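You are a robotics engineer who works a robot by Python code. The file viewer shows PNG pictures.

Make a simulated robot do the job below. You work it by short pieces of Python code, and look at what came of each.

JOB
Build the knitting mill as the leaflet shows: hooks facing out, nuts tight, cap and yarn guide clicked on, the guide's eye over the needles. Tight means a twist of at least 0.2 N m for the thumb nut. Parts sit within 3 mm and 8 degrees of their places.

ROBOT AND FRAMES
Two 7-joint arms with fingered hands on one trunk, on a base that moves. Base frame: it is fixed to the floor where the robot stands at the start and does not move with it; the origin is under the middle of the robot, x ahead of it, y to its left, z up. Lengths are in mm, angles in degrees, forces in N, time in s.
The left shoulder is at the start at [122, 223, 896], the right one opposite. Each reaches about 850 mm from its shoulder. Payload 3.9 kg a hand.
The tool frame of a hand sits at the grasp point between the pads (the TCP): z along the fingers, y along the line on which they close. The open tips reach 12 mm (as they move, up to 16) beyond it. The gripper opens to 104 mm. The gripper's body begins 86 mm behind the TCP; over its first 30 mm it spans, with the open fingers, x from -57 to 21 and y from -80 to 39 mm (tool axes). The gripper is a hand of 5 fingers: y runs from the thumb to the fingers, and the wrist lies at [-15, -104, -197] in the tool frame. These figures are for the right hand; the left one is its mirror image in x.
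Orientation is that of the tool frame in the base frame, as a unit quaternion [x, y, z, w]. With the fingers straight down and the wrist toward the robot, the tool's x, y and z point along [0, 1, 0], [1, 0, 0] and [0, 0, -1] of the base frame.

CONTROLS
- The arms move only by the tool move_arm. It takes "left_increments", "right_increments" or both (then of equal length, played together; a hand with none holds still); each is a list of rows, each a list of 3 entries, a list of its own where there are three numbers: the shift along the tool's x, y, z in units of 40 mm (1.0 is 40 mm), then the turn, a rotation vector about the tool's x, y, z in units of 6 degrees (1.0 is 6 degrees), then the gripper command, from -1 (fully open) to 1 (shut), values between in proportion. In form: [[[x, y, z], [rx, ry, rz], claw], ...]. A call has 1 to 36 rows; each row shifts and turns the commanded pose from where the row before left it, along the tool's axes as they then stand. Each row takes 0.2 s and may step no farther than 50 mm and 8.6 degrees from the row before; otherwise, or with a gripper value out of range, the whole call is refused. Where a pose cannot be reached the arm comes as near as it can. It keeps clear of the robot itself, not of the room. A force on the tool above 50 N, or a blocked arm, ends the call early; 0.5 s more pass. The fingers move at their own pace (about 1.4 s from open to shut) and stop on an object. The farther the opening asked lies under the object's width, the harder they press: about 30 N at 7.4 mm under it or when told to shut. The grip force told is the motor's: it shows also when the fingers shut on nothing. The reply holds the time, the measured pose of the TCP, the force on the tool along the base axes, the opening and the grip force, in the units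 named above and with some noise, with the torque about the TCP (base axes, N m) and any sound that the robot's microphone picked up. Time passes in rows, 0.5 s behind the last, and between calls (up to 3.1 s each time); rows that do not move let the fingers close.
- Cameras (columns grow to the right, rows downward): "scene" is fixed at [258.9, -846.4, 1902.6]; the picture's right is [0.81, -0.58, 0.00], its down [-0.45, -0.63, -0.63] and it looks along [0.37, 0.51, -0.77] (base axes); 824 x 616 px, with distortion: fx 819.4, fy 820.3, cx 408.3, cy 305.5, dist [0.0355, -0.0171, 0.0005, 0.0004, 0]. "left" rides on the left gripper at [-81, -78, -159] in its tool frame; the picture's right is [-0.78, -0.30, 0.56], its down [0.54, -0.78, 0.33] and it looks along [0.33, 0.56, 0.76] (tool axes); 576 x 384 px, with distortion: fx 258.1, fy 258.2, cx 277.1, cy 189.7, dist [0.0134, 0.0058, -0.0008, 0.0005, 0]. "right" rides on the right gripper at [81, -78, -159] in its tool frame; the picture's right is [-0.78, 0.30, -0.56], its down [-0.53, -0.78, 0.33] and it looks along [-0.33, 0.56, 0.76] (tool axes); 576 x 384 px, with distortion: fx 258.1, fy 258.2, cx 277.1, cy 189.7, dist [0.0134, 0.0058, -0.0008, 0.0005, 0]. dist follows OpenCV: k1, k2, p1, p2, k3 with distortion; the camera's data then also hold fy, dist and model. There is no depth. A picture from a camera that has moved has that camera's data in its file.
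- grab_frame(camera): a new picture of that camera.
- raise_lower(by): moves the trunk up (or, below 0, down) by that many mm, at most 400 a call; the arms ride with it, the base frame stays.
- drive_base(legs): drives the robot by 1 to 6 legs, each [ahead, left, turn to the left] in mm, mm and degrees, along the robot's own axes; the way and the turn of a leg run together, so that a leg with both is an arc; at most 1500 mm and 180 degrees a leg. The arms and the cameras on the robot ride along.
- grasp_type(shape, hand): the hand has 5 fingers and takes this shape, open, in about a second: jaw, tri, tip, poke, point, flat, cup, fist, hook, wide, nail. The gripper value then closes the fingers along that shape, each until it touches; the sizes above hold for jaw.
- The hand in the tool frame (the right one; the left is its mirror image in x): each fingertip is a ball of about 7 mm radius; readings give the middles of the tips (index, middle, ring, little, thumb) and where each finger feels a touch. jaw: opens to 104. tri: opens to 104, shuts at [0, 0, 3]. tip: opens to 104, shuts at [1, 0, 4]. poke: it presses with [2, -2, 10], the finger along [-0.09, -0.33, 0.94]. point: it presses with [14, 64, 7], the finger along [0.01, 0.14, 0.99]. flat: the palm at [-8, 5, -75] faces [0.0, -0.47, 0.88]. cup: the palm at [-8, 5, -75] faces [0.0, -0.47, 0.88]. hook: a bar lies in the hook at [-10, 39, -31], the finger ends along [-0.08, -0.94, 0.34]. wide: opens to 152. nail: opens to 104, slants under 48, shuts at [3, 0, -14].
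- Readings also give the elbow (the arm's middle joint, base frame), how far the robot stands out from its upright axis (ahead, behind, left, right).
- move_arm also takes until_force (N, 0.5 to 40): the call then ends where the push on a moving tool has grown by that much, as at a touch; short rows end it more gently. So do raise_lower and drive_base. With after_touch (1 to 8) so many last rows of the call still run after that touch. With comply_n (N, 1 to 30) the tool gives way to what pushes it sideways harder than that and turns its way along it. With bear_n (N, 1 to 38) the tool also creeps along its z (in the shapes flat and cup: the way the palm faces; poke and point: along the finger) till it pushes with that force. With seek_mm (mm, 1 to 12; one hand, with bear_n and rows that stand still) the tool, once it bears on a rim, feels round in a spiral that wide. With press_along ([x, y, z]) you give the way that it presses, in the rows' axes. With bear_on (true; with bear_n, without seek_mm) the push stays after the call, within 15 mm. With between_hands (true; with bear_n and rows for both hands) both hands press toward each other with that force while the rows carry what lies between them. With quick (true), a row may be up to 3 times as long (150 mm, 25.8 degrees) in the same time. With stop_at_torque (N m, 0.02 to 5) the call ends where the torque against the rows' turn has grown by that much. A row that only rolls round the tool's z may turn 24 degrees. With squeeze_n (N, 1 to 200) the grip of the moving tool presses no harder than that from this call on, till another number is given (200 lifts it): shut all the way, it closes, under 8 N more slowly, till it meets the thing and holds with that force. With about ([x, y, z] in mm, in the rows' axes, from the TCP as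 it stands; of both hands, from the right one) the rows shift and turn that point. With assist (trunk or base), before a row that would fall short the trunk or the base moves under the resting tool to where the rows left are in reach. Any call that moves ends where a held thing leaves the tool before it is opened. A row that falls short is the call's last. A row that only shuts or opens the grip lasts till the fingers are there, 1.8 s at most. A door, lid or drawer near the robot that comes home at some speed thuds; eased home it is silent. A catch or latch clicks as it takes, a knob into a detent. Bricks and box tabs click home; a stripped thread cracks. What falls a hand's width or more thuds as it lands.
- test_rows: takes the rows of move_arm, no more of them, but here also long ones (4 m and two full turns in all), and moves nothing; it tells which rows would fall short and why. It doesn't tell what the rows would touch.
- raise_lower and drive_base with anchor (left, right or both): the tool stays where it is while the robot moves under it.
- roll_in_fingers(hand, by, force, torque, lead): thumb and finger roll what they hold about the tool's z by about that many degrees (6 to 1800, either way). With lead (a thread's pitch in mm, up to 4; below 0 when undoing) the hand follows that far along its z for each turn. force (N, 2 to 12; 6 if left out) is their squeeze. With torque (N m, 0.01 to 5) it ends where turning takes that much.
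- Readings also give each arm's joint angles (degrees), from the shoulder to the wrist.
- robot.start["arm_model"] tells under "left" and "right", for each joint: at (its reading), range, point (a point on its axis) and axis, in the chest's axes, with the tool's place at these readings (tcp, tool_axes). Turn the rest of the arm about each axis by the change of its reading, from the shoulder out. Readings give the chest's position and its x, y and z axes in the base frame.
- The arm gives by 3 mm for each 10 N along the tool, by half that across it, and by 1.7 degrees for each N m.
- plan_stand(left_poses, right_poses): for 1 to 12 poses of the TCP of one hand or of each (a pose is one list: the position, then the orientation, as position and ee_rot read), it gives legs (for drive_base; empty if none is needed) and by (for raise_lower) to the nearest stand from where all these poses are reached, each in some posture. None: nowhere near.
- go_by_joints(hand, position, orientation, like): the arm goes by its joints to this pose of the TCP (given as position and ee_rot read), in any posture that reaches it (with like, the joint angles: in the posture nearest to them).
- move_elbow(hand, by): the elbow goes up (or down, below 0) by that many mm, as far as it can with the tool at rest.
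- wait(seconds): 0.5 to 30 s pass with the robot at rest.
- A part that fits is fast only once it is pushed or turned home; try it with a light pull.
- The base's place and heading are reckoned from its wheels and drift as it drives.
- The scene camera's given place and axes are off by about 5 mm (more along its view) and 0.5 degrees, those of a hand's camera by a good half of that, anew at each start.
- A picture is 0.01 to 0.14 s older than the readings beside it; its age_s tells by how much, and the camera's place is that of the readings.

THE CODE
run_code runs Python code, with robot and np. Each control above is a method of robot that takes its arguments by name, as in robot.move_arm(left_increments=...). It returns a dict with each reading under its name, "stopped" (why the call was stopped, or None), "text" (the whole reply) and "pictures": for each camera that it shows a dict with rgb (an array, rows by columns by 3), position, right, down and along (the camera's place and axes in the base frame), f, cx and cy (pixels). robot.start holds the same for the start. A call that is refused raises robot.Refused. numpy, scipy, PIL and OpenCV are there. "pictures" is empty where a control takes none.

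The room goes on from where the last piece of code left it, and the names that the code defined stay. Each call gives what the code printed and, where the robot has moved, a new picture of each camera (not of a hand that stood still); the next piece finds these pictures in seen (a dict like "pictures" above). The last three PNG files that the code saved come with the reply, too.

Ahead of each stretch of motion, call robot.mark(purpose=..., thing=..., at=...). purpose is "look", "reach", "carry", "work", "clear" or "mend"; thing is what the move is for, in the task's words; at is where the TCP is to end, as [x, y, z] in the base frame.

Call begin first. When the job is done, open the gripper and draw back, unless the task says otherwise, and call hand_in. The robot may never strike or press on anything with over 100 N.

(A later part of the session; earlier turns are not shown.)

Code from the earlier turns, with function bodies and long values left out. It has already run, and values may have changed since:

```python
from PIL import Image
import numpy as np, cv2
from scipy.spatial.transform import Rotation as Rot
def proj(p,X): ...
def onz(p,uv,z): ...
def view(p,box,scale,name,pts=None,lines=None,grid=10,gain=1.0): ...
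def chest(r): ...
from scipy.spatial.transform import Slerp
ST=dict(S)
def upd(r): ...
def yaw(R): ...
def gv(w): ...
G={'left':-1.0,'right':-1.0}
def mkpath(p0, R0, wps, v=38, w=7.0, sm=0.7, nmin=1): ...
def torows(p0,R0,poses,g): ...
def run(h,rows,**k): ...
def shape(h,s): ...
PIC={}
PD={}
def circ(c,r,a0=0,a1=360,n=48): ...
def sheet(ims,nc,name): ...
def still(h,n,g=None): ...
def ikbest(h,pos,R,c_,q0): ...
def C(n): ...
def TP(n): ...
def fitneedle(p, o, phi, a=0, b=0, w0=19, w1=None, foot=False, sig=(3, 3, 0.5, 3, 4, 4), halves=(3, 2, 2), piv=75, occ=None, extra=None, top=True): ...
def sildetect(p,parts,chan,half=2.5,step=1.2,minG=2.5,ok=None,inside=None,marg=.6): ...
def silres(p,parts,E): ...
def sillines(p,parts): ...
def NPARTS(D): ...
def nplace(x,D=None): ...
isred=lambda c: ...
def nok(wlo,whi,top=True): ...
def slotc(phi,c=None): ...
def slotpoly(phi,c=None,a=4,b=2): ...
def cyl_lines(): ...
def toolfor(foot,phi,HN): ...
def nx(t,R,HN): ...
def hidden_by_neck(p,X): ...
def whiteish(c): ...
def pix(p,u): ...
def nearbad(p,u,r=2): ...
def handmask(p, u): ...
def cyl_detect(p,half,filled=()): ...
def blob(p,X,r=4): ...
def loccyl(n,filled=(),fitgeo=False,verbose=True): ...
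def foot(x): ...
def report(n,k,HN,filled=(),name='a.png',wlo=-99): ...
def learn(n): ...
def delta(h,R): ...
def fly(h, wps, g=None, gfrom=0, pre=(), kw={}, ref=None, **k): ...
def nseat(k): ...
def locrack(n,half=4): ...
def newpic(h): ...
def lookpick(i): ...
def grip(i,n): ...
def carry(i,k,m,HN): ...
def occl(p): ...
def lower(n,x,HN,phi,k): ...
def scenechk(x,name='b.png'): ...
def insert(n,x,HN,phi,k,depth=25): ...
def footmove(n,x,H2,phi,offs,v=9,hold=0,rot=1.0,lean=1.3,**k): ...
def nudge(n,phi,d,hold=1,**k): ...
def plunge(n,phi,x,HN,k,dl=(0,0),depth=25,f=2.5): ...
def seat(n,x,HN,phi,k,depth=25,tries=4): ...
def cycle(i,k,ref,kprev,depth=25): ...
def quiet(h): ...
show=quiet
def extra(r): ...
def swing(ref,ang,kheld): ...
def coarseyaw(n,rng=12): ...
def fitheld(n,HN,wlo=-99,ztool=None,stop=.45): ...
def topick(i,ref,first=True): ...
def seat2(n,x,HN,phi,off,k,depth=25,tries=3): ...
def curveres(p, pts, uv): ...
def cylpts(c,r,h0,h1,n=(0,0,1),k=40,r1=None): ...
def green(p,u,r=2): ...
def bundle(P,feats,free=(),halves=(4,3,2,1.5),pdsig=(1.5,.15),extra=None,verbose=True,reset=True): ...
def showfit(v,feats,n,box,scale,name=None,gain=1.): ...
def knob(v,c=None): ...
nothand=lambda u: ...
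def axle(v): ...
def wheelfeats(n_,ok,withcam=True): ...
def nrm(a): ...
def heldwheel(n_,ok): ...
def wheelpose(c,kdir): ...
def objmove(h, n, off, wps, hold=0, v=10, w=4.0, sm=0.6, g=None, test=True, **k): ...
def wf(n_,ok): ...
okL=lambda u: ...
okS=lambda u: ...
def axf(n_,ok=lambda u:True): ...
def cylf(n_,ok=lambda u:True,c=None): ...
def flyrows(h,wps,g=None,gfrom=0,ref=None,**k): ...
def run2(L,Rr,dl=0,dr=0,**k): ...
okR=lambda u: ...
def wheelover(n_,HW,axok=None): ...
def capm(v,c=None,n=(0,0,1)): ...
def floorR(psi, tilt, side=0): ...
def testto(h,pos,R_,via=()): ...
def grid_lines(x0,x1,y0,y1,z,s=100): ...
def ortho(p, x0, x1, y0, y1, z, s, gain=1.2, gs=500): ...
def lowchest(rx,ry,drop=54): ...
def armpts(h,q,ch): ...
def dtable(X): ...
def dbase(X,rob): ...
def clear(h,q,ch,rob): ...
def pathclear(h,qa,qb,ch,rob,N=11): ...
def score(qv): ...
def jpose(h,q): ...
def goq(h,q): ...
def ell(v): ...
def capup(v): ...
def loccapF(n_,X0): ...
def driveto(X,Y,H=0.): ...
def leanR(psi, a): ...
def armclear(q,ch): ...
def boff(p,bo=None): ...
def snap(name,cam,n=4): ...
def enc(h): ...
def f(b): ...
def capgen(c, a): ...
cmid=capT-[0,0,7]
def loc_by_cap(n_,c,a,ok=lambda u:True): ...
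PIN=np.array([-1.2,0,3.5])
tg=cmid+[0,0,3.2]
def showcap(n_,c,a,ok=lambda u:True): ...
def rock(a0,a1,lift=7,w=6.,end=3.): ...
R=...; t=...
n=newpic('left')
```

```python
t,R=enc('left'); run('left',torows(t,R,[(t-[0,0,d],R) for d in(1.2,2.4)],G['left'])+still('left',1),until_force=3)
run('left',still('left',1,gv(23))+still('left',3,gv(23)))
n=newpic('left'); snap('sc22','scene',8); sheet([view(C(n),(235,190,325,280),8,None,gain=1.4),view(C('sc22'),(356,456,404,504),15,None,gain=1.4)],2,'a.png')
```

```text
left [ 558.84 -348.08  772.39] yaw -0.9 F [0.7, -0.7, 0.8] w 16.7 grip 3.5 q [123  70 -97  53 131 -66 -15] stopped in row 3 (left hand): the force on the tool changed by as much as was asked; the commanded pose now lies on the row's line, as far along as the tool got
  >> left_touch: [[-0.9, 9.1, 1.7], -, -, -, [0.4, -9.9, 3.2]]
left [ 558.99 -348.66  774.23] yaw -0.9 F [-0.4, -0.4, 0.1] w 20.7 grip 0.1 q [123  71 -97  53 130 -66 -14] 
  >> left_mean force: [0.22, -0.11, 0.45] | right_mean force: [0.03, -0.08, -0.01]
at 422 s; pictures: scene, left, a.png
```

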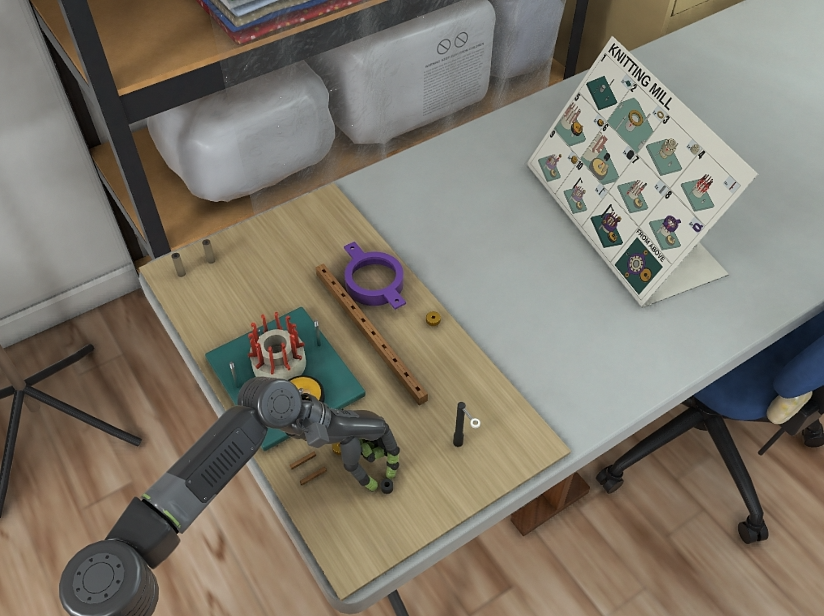

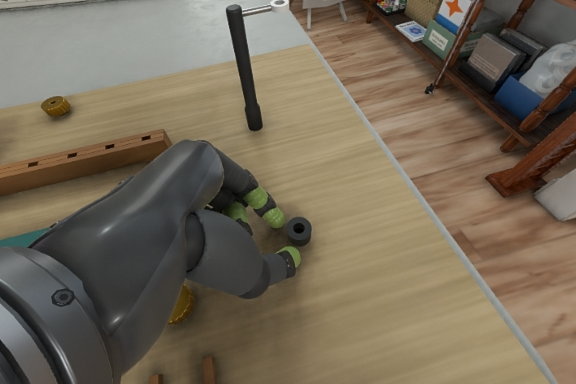

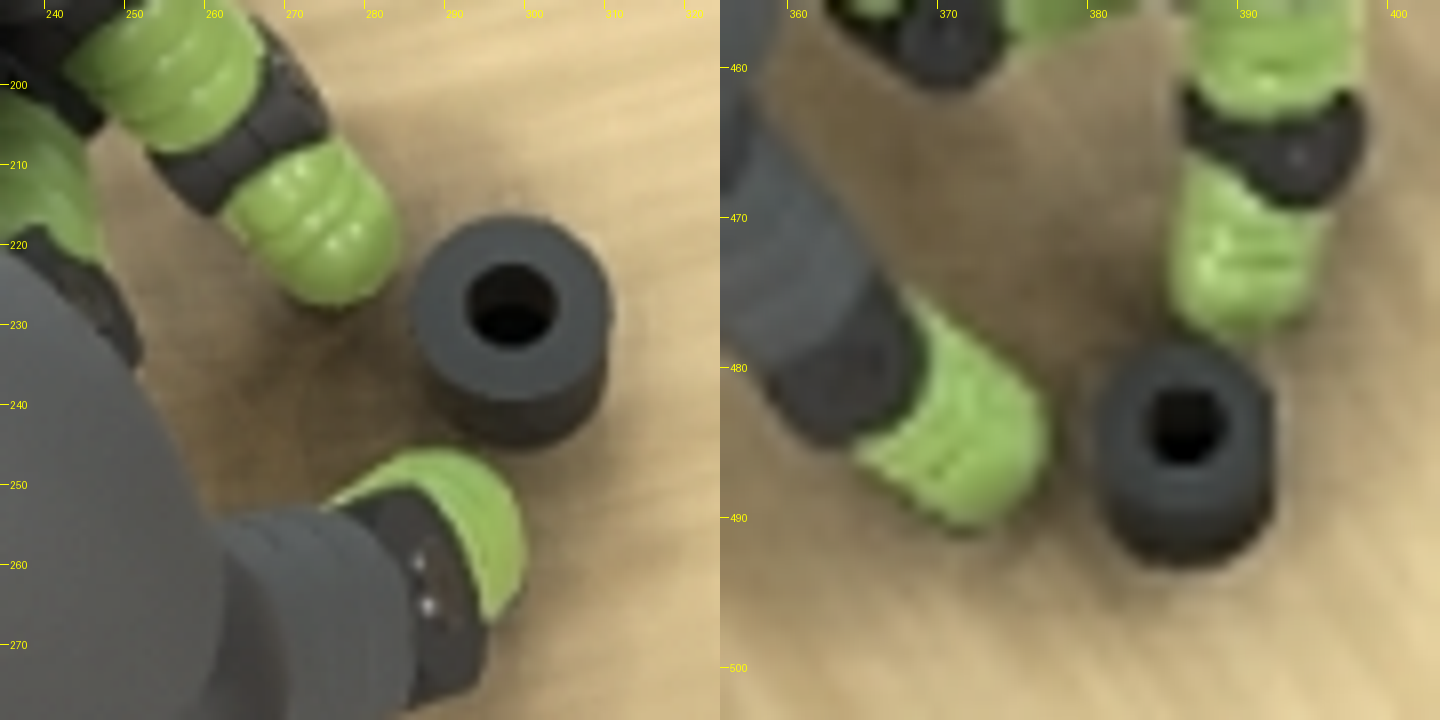

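```python
ps=C('sc22'); X=onz(ps,np.array([386.6,483.8]),774)
fe=[dict(n='sc22',kind='s',f=lambda v:capgen(v['c']-[0,0,7],[0,0,-1]),chan=[.33,.33,.33],step=1.,ok=lambda u:u[1]>480),dict(n='sc22',kind='c',f=lambda v:circ(v['c'],3.4,n=16),half=2)]
v=bundle(dict(c=(X,[3,3,.2])),fe); capT=v['c'].copy(); cmid=capT-[0,0,7]
ch=chest(ST); q=np.array(ST['left_joint angles'])
def clr2(q,ch):
    o,tw,Rw=armpts('left',q,ch); return [(round(min(dtable(X)-r_ for X,r_,nm in o if nm==k_)),k_) for k_ in('upper','fore','wrist')]
for pos,ya,a in(((565,-370,771),0,68),((550,-340,840),10,20),((500,-250,850),50,-30),((468,-170,830),80,-70),((468,-170,789),80,-78),((468,-170,789),90,-78),((468,-170,789),70,-78)):
    q,mg,el=ikbest('left',np.array(pos,float),leanR(ya,a),ch,q); print(pos,ya,a,q.round(),round(mg),el.round(),clr2(q,ch))
ortho(C('sc10'),400,660,-330,-60,778.5,.35,gs=20).save('a.png')
```

```text
c [ 565.82 -368.97  774.  ] +- [0.15 0.18 0.2 ]
   feats [('sc22', 's', 28, 0.12), ('sc22', 'c', 16, 0.34)]
(565, -370, 771) 0 68 [ 127.   58. -116.  100.   22.  -87.   29.] 28 [ 226. -371.  936.] [(200, 'upper'), (72, 'fore'), (58, 'wrist')]
(550, -340, 840) 10 20 [135.  69. -95.  84.  64. -79.  19.] 35 [ 173. -342.  948.] [(248, 'upper'), (202, 'fore'), (208, 'wrist')]
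(500, -250, 850) 50 -30 [119.  89. -74.  82.  79. -65.  54.] 50 [  69. -310.  906.] [(318, 'upper'), (215, 'fore'), (200, 'wrist')]
(468, -170, 830) 80 -70 [118. 107. -96.  95.  39. -23. 130.] 40 [ -31. -316.  890.] [(376, 'upper'), (150, 'fore'), (134, 'wrist')]
(468, -170, 789) 80 -78 [ 146.  110. -125.   93.   13.  -16.  150.] 22 [ -34. -323.  836.] [(372, 'upper'), (122, 'fore'), (106, 'wrist')]
(468, -170, 789) 90 -78 [ 153.  111. -131.   99.    4.  -33.  158.] 14 [ -27. -325.  822.] [(369, 'upper'), (107, 'fore'), (91, 'wrist')]
(468, -170, 789) 70 -78 [ 90. 104. -89.  85.  89.  12.  91.] 43 [ -12. -314.  923.] [(374, 'upper'), (130, 'fore'), (114, 'wrist')]
at 422 s; pictures: a.png
```

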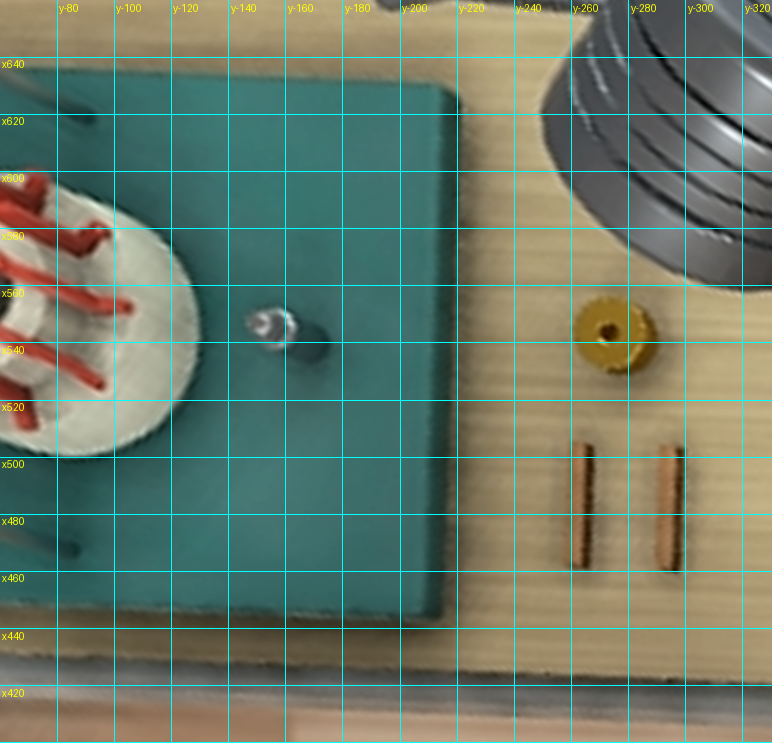

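```python
DL=np.array([2.9,-3.6,1.0])  # true minus enc() for the left hand leaning like this
t,R=enc('left'); P0=t+R@PIN; P1=cmid+[0,0,3.2]-DL; Re=leanR(0,73); sl=Slerp([0,1],Rot.from_matrix([R,Re]))
ps_=mkpath(P0,R,[(P0+[0,2,17],sl(.05).as_matrix(),7),(P1+[0,-2,20],sl(.6).as_matrix()),(P1+[0,-3,14],Re),(P1+[0,-1,4],Re,4)],v=10,w=6.5,sm=.5)
rows=torows(t,R,[(pp-RR@PIN,RR) for pp,RR in ps_],[gv(23)]*3+[gv(30)]*(len(ps_)-3)); print(len(rows),robot.test_rows(left_increments=rows)['text'].split('\n')[0])
robot.mark(purpose='mend',thing='cap',at=(cmid+[0,0,5]).tolist())
run('left',rows,until_force=4); print(ST['left_elbow'],ST['left_fingertips'])
n=newpic('left'); snap('sc22','scene',8)
PD[n]=np.zeros(6); t,R=enc('left'); t=t+DL; tips=[t+R@np.array(a_) for a_ in ST['left_fingertips']]; u=proj(C('sc22'),cmid)[0]; print('tips-cap',tips[0]-cmid,tips[4]-cmid)
sheet([view(C(n),(235,190,325,280),8,None,gain=1.8),view(C('sc22'),(int(u[0])-24,int(u[1])-24,int(u[0])+24,int(u[1])+24),15,None,pts=tips,gain=1.4,lines=sillines(C('sc22'),capgen(cmid,[0,0,-1])))],2,'a.png')
```

```text
22 every row is in reach
left [ 560.49 -368.41  774.3 ] yaw -0.2 F [0.5, 0.2, -0.5] w 30.2 grip 0.1 q [ 131   58 -123  103   20  -89   30] 
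[227.2, -378.5, 947.2] [[-0.1, 20.8, 3.7], [8.7, -4.4, -47.6], [24.5, -6.9, -55.9], [36.6, -8.3, -62.3], [0.0, -22.4, 2.5]]
tips-cap [20.85 -1.21  6.8 ] [-22.34  -2.65   7.18]
at 426 s; pictures: scene, left, a.png
```

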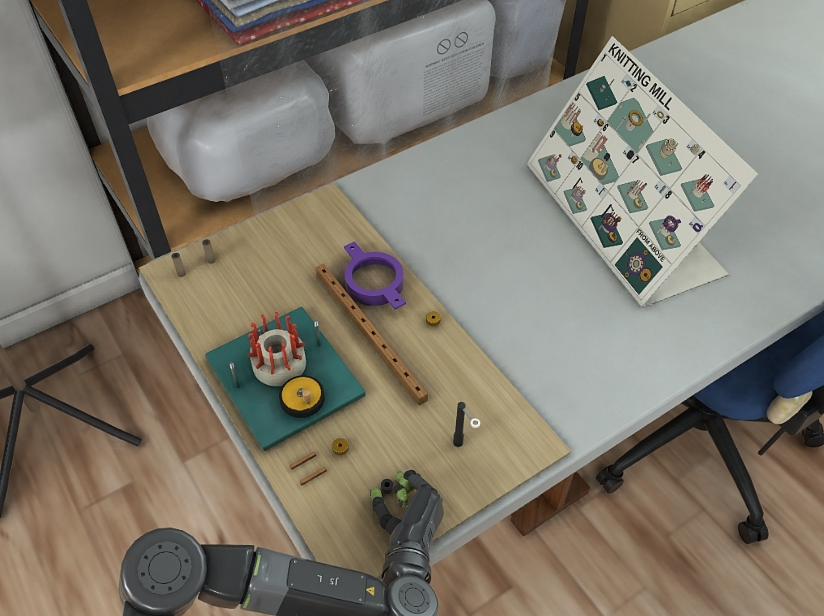

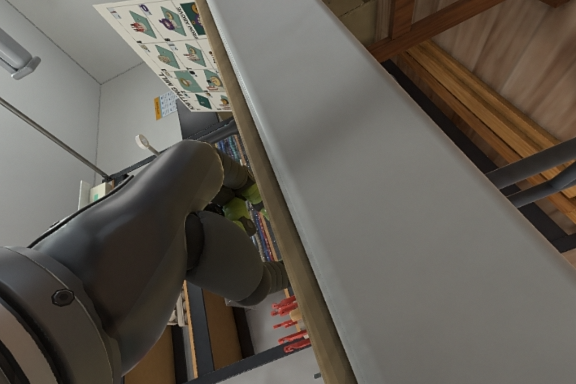

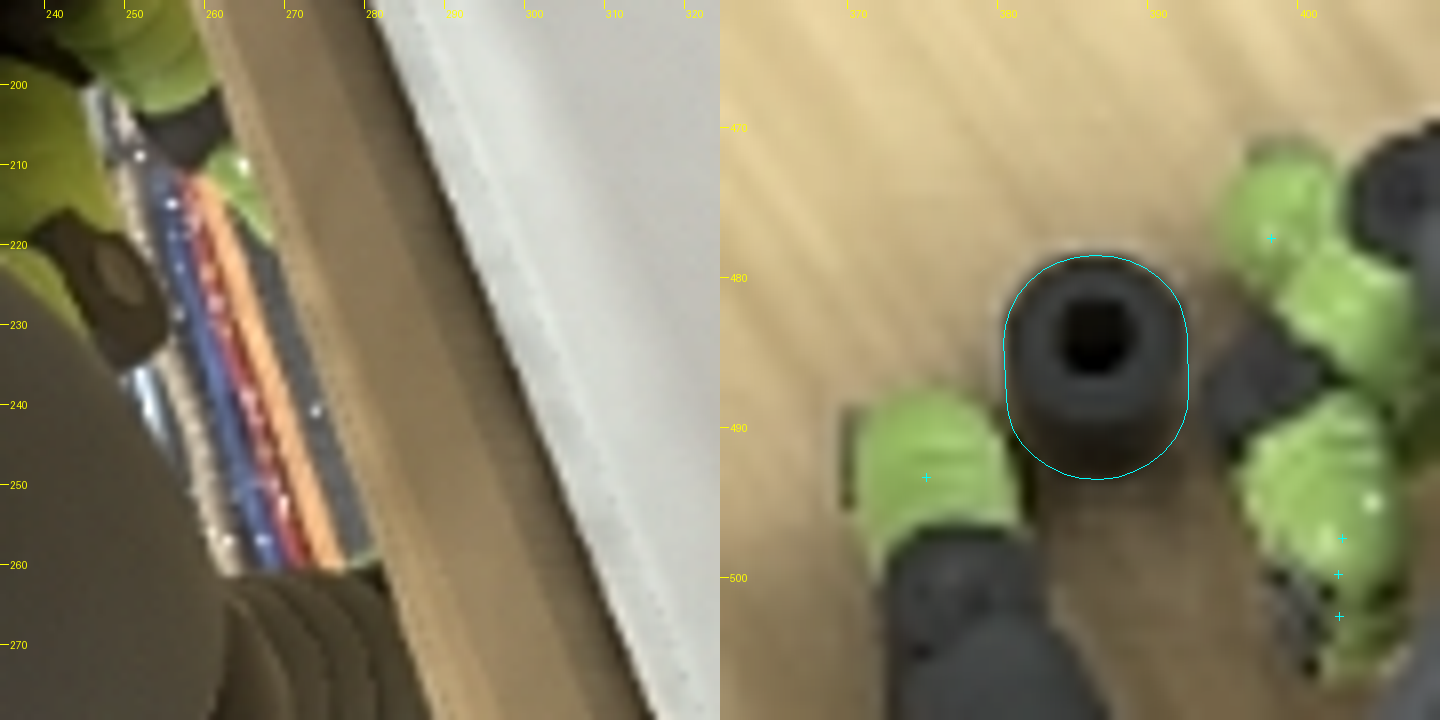

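```python
t,R=enc('left')
run('left',torows(t,R,[(t+[-.3,.3,-2],R),(t+[-.5,.6,-3.8],R)],G['left'])+still('left',1),until_force=3)
print(ST['left_fingertips'])
run('left',still('left',1,1.0),squeeze_n=4)
print(ST['left_fingertips']); snap('sc22','scene',8); view(C('sc22'),(int(u[0])-24,int(u[1])-24,int(u[0])+24,int(u[1])+24),15,'a.png',gain=1.4,lines=sillines(C('sc22'),capgen(cmid,[0,0,-1])))
```

```text
left [ 561.69 -368.53  772.43] yaw -0.3 F [0.7, 1.0, 0.2] w 30.2 grip 0.1 q [ 131   58 -123  103   19  -89   31] 
[[-0.1, 20.8, 3.7], [8.7, -4.4, -47.6], [24.5, -6.9, -55.9], [36.6, -8.3, -62.3], [0.0, -22.4, 2.5]]
left [ 561.93 -368.07  772.53] yaw -0.3 F [-0.6, -0.7, 0.2] w 12.8 grip 3.8 q [ 131   58 -123  102   19  -89   31] 
  >> left_mean force: [-0.05, -0.08, 0.29] | left_touch: [[-1.0, 9.6, 4.6], -, -, -, [0.4, -9.6, 3.1]] | right_mean force: [0.1, 0.14, 0.07]
[[-1.4, 14.0, 4.1], [9.2, -5.1, -55.4], [24.7, -5.9, -62.1], [36.7, -7.3, -66.9], [0.4, -14.8, 2.5]]
at 430 s; pictures: scene, left, a.png
```

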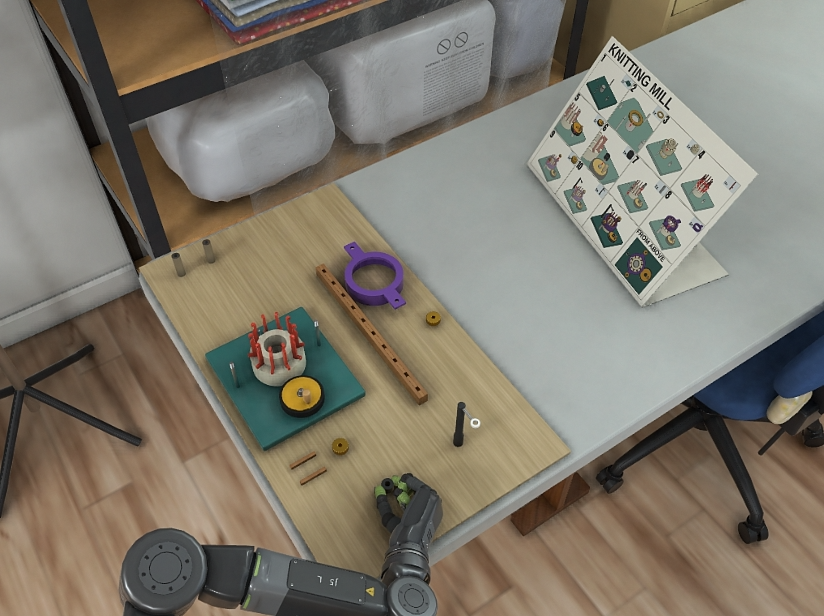

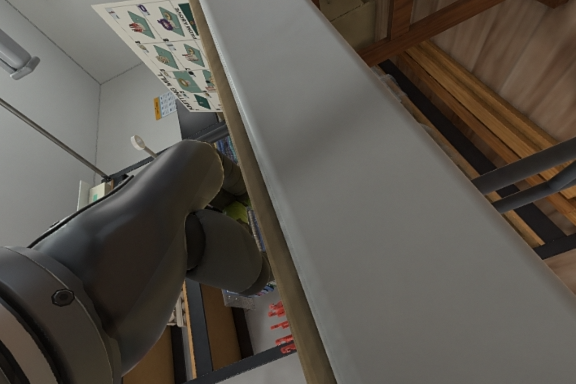

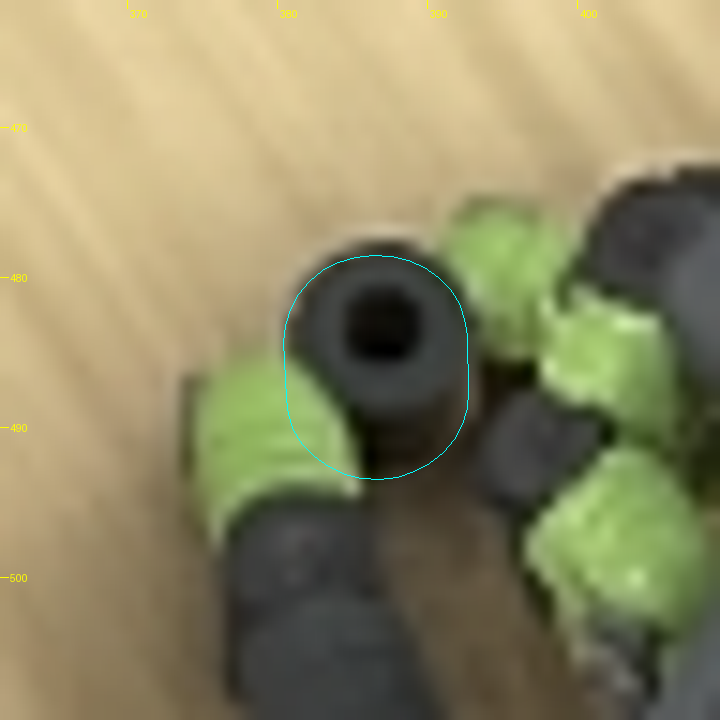

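```python
run('left',still('left',1,gv(23)))
t,R=enc('left')
run('left',torows(t,R,[(t+[0,.2,-1.5],R),(t+[0,.4,-2.8],R)],G['left'])+still('left',1),until_force=4)
run('left',still('left',1,1.0),squeeze_n=4)
print(ST['left_fingertips']); snap('sc22','scene',8); view(C('sc22'),(int(u[0])-24,int(u[1])-24,int(u[0])+24,int(u[1])+24),15,'a.png',gain=1.4,lines=sillines(C('sc22'),capgen(cmid,[0,0,-1])))
```

```text
left [ 561.41 -366.91  771.57] yaw -0.3 F [0.0, -0.6, -0.4] w 21.5 grip 0.0 q [ 131   58 -123  102   19  -89   31] 
  >> left_mean force: [-0.06, -0.03, 0.28] | right_mean force: [0.0, -0.02, 0.02]
left [ 561.59 -366.88  769.19] yaw -0.3 F [-0.5, 0.2, 0.8] w 21.5 grip 0.1 q [ 130   58 -123  102   19  -89   31] 
left [ 561.83 -367.    769.2 ] yaw -0.3 F [-0.8, -0.8, 1.0] w 14.0 grip 3.0 q [ 130   58 -123  102   19  -89   31] 
  >> left_mean force: [0.01, -0.13, 0.83] | left_touch: [[-1.0, 8.5, 3.7], -, -, -, [-0.9, -11.3, 4.0]] | right_mean force: [0.37, 0.08, 0.11]
[[-0.9, 13.1, 4.7], [9.0, -2.9, -48.8], [25.1, -7.1, -56.5], [35.9, -8.6, -62.7], [0.1, -17.4, 3.0]]
at 433 s; pictures: scene, left, a.png
```

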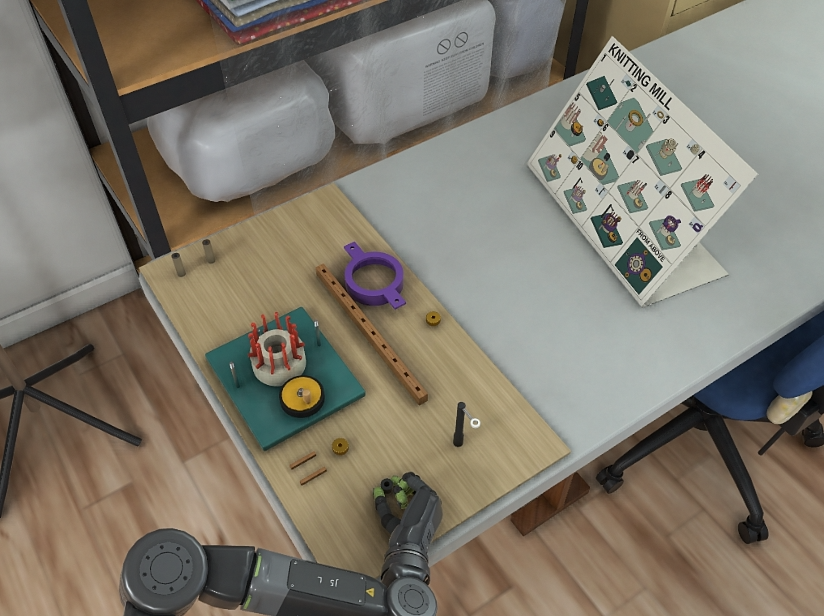

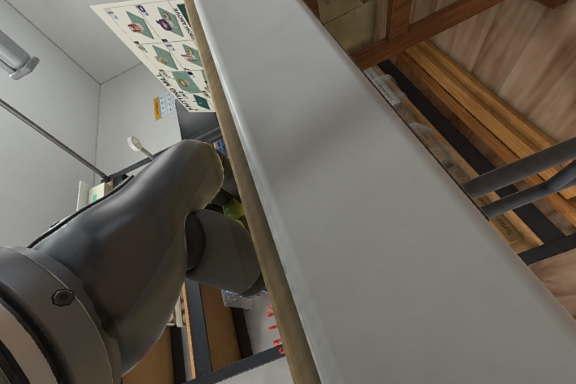

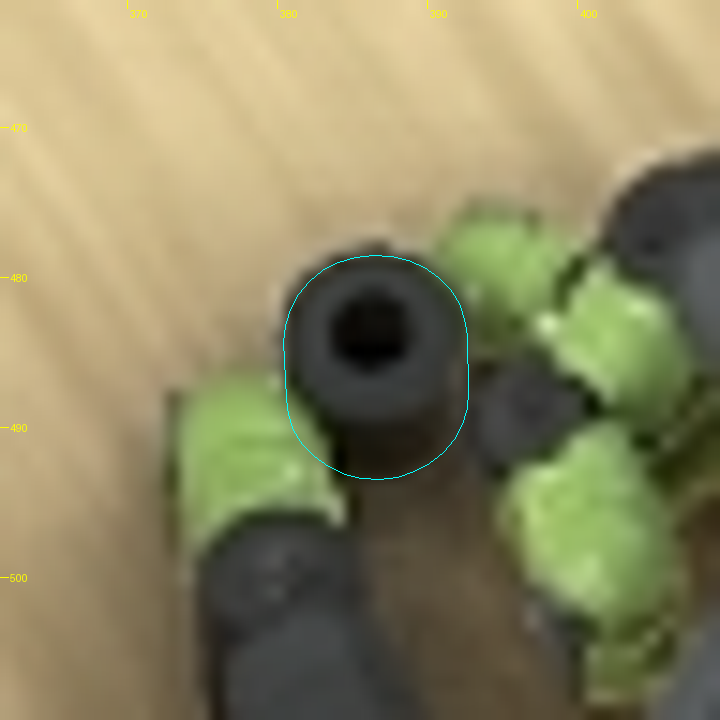

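```python
t,R=enc('left'); PINc=np.array([-1,-1,3.8]); P0=t+R@PINc; CA=R.T@np.array([0,0,-1.])   # closed end, in the tool frame
Re=leanR(76,-70); print('closed end will point',Re@CA)
PL=np.array([475,-166,788.5])-DL
ps_=mkpath(P0,R,[(P0+[0,0,14],R,6),(P0+[-5,8,50],leanR(3,55)),([528,-300,842],leanR(36,0)),([486,-205,838],leanR(68,-50)),(PL+[0,0,32],Re),(PL+[0,0,16],Re,7)],v=22,w=7,sm=.6)
rows=torows(t,R,[(pp-RR@PINc,RR) for pp,RR in ps_],G['left']); print(len(rows),robot.test_rows(left_increments=rows)['text'].split('\n')[0])
robot.mark(purpose='mend',thing='cap',at=(PL+DL).tolist())
assert len(rows)<=36 and 'every row' in robot.test_rows(left_increments=rows)['text']
run('left',rows); print(ST['left_elbow'],ST['left_fingertips'])
n=newpic('left'); snap('sc22','scene',8); view(C('sc22'),(200,360,310,470),8,'a.png',gain=1.4)
```

```text
closed end will point [ 0.59 -0.15  0.8 ]
30 every row is in reach
left [ 468.84 -157.31  803.2 ] yaw 75.2 F [-0.3, -0.1, 0.3] w 11.8 grip 3.1 q [ 139  108 -114   88   61  -18   99] 
  >> left_touch: [[-1.9, 8.1, 3.7], -, -, -, [-1.6, -10.1, 3.9]]
[-27.7, -319.0, 853.0] [[-0.9, 13.1, 4.7], [7.7, -3.3, -52.9], [24.9, -5.8, -59.8], [37.5, -6.7, -67.3], [0.2, -16.6, 3.4]]
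at 439 s; pictures: scene, left, a.png
```

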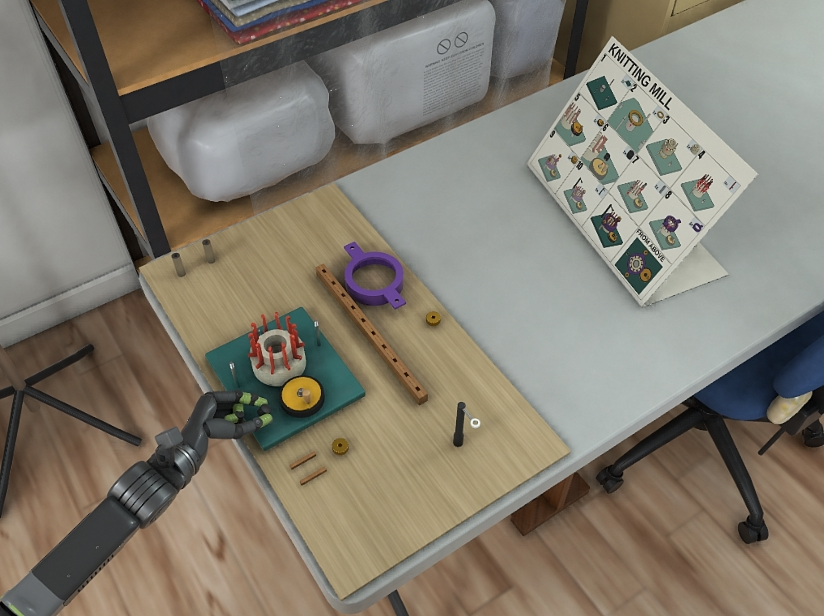

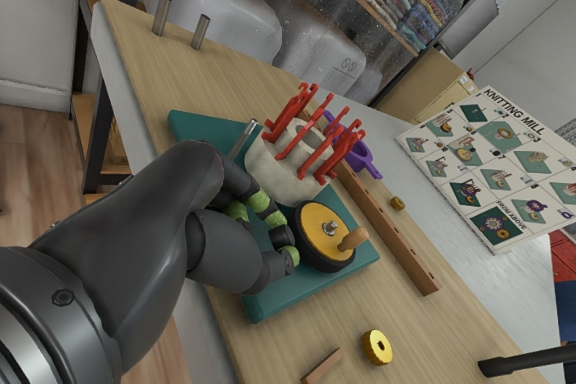

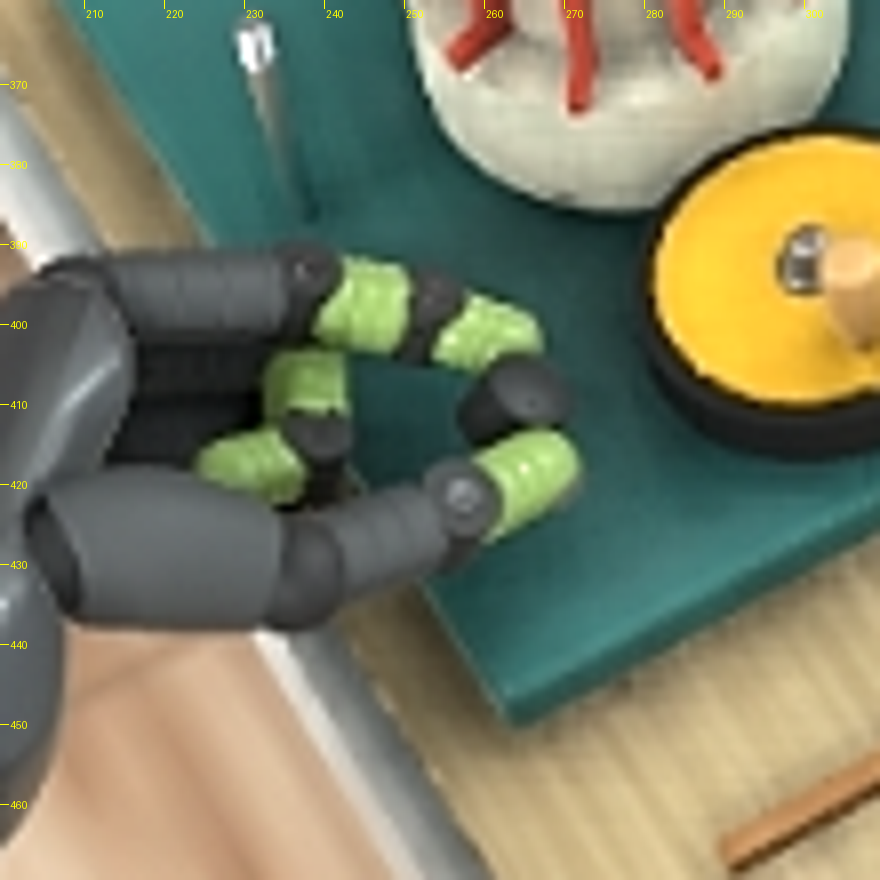

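```python
import inspect
n=newpic('left'); print(n, TP(n), ST['left_gripper_width'], ST.get('left_touch'))
Image.fromarray(PIC[n]['rgb']).resize((1152,768),Image.BICUBIC).save('a.png')
s=snap('s_now','scene'); Image.fromarray(s['rgb']).save('b.png')
print({k:v for k,v in ST.items() if k not in ('text','pictures')})
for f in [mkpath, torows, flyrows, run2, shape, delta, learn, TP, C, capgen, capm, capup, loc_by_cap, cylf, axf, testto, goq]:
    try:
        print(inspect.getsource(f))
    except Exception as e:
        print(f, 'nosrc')
```

```text
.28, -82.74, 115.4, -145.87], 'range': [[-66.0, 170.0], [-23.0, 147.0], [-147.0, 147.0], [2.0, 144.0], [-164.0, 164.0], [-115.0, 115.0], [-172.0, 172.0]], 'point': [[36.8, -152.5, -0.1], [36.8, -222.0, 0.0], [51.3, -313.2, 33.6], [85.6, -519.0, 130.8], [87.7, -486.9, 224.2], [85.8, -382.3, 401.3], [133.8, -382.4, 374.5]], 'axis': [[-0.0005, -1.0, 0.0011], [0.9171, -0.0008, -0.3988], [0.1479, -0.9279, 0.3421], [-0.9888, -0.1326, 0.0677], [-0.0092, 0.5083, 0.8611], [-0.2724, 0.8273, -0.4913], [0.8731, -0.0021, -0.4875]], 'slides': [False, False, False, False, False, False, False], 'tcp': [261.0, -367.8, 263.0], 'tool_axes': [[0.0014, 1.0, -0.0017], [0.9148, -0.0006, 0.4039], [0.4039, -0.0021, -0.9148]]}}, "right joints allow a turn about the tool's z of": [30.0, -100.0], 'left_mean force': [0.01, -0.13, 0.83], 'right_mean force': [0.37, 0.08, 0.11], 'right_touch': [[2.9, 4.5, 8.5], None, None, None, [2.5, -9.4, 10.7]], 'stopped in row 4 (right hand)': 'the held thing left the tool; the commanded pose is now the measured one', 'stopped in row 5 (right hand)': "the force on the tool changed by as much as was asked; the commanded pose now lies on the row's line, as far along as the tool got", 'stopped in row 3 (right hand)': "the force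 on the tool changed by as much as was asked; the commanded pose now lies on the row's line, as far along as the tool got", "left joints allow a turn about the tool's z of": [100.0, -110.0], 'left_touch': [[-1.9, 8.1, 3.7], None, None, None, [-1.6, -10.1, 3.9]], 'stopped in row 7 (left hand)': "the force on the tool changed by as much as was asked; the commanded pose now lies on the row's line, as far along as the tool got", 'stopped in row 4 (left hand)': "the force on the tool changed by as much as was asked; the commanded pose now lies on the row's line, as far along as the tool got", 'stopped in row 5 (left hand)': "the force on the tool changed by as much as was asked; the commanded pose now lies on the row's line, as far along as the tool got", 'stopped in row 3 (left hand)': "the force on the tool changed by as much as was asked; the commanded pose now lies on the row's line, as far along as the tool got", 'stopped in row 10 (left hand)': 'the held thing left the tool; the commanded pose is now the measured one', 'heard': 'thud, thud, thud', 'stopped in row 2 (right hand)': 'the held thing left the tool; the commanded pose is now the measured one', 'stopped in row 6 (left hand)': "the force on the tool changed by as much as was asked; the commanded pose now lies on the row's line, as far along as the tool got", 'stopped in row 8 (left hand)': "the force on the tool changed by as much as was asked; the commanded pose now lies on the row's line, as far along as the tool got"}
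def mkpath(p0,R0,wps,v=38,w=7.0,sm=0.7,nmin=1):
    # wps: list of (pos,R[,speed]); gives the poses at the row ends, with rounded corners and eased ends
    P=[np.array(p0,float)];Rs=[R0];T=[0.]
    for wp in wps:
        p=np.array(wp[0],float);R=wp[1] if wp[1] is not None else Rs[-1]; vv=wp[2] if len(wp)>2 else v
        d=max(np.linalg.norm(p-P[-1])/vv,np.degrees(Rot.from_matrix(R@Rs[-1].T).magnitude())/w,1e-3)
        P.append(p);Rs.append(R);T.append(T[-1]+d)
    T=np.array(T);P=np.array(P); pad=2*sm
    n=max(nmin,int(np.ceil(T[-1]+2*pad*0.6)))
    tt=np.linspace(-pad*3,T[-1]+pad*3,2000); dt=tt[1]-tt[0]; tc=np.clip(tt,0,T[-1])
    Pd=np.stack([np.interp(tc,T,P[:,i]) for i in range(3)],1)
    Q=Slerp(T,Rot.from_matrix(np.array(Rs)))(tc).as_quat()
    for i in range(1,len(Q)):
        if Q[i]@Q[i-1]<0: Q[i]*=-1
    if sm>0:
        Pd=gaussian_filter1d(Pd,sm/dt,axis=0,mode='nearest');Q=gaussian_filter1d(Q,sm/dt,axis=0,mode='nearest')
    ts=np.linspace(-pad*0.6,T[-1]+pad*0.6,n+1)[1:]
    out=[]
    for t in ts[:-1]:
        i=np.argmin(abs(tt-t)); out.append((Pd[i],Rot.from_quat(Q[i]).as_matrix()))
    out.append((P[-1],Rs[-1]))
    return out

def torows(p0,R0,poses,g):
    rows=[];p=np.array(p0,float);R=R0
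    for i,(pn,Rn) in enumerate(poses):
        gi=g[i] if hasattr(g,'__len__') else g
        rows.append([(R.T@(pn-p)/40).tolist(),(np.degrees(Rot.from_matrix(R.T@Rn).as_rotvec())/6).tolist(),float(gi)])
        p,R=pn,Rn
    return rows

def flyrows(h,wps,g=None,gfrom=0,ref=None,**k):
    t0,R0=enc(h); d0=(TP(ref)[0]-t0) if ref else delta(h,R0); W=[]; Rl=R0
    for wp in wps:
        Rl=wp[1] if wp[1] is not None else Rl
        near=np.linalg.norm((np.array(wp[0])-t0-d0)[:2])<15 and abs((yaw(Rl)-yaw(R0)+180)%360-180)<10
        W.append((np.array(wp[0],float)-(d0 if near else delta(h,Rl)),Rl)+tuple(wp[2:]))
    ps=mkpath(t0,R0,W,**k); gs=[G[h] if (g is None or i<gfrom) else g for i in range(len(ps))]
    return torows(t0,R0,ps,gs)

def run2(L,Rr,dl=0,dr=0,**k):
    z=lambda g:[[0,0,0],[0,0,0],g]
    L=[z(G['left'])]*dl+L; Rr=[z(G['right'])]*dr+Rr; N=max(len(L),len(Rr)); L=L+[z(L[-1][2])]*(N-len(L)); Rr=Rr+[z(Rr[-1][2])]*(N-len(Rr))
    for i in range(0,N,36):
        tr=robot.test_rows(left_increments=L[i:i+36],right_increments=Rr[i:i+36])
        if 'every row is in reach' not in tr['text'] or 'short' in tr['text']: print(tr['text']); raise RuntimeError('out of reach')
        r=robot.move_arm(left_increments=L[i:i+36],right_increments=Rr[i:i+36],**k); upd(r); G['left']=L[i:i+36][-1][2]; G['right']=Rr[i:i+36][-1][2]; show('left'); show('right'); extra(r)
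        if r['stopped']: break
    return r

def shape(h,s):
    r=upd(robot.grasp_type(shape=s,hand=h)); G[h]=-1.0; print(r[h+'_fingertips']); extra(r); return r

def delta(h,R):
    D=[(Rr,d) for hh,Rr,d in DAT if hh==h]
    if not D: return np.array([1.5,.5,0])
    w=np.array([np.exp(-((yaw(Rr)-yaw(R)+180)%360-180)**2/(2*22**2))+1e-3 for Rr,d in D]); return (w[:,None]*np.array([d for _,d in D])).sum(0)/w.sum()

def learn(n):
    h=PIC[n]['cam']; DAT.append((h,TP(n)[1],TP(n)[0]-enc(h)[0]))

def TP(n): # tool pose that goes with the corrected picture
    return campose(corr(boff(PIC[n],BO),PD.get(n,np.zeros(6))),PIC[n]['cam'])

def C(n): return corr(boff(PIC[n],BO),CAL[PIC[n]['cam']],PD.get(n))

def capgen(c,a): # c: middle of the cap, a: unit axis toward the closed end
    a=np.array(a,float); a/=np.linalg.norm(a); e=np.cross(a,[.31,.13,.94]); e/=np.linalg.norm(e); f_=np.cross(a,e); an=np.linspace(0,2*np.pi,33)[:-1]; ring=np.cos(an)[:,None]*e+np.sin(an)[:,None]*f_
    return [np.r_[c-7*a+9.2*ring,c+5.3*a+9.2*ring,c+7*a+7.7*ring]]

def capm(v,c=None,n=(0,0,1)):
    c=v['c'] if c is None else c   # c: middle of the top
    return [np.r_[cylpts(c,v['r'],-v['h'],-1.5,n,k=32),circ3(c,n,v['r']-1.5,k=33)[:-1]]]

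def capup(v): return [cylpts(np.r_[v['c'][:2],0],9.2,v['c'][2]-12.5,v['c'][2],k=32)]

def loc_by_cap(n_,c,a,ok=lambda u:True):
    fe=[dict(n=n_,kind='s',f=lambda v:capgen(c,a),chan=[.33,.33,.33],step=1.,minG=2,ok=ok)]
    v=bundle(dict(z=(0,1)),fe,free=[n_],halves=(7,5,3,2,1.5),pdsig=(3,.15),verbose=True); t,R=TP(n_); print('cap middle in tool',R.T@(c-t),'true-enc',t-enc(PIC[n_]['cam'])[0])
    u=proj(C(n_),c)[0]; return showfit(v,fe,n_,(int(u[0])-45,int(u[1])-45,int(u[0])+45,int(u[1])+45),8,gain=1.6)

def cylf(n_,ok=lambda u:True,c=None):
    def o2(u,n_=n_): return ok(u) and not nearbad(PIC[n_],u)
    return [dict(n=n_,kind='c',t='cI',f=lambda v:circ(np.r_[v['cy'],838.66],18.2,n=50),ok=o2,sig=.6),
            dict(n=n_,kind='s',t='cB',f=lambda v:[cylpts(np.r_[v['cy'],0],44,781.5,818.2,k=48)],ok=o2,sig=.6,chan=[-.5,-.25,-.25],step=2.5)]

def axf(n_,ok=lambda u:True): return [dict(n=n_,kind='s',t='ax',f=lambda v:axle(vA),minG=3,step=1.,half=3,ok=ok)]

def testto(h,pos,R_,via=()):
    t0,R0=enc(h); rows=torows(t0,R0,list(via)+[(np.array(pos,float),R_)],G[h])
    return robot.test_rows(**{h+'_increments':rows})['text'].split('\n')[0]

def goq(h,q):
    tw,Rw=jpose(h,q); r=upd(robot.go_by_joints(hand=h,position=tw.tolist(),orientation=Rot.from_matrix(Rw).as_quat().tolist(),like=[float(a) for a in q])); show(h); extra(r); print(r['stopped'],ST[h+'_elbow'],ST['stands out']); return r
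at 439 s; pictures: a.png, b.png
```

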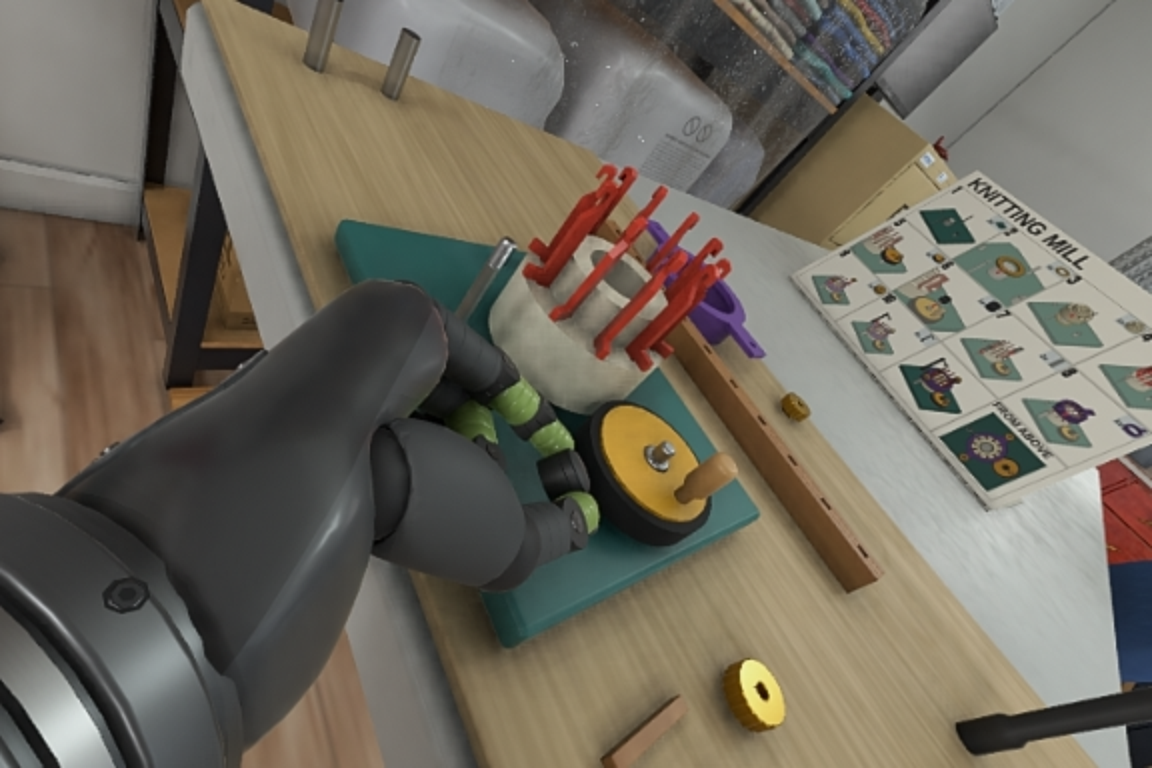

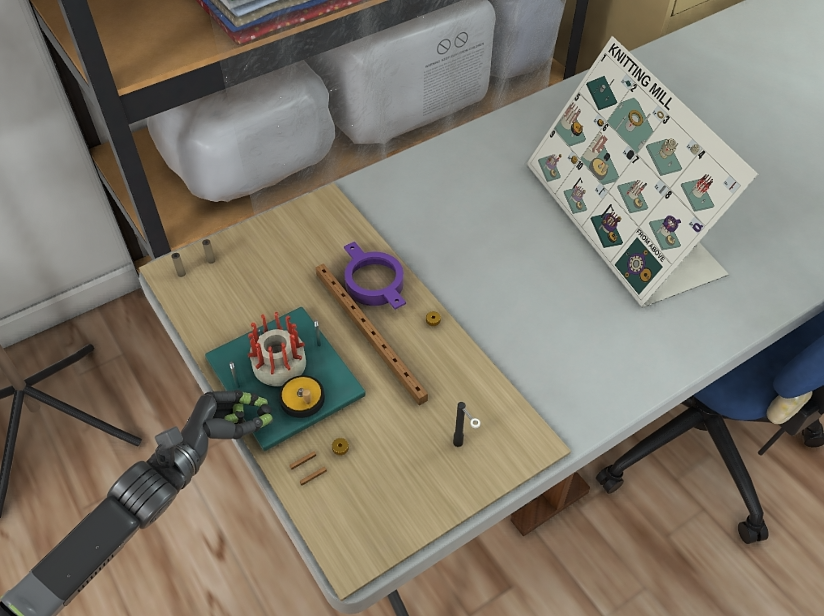

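```python
t,R=enc('left'); print(t, R.round(3), yaw(R))
print(ST['left_fingertips'], ST['left_gripper_width'], G['left'])
for f in ST['left_fingertips']: print((t+R@np.array(f)).round(1))
print('pinch',t+R@np.array(PINc))
print(TP(n)[0])
u=proj(C(n),TP(n)[0]+TP(n)[1]@np.array(PINc))[0]; print(u)
view(PIC[n],(int(u[0])-60,int(u[1])-55,int(u[0])+60,int(u[1])+55),7,'a.png',gain=1.7)
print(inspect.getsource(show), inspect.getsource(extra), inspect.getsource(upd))
```

```text
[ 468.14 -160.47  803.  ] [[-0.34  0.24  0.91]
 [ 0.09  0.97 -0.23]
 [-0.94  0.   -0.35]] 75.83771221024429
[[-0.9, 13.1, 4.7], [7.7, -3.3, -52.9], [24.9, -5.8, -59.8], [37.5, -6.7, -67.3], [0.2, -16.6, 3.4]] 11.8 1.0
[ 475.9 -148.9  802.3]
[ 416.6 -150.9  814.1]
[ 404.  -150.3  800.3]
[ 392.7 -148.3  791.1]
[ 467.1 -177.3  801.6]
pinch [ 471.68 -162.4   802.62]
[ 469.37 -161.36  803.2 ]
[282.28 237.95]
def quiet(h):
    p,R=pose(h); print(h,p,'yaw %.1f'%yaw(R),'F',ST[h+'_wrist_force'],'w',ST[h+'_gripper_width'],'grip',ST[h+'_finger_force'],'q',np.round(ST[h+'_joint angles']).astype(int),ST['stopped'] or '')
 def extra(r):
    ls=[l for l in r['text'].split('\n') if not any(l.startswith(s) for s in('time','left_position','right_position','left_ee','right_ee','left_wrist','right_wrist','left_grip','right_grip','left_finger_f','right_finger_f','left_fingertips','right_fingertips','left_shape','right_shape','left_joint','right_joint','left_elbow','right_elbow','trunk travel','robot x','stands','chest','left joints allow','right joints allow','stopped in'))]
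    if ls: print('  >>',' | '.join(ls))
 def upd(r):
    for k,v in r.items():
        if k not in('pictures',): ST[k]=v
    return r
at 439 s; pictures: a.png
```

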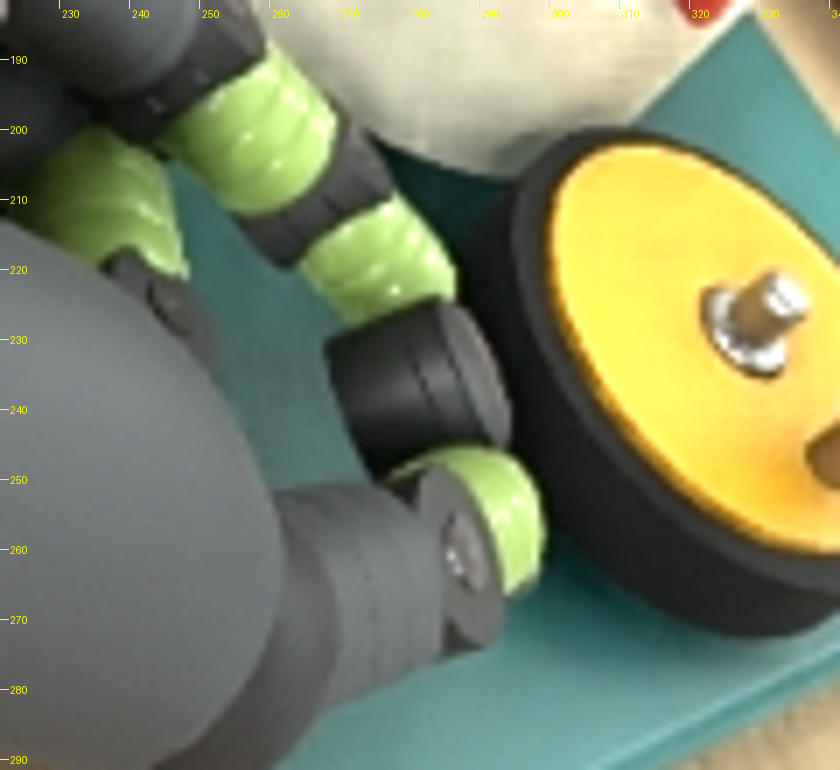

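```python
robot.mark(purpose='mend',thing='cap',at=[469,-157,789])
t,R=enc('left')
rows=torows(t,R,[(t+[0,0,-d],R) for d in (4,8,11,13,14.5,16)],G['left'])
r=run('left',rows,until_force=3)
n=newpic('left'); u=proj(C(n),TP(n)[0]+TP(n)[1]@np.array(PINc))[0]
view(PIC[n],(int(u[0])-60,int(u[1])-55,int(u[0])+60,int(u[1])+55),7,'a.png',gain=1.7); print(ST['left_touch'],ST['left_fingertips'])
```

```text
left [ 468.99 -157.41  789.94] yaw 75.2 F [0.1, 0.2, 1.0] w 11.8 grip 2.9 q [ 140  108 -117   87   58  -16  102] 
  >> left_touch: [[-1.9, 8.0, 4.8], -, -, -, [-1.7, -10.1, 4.5]]
[[-1.9, 8.0, 4.8], None, None, None, [-1.7, -10.1, 4.5]] [[-0.9, 13.1, 4.7], [7.7, -3.3, -52.9], [24.9, -5.8, -59.8], [37.5, -6.7, -67.3], [-0.8, -15.8, 2.8]]
at 441 s; pictures: scene, left, a.png
```

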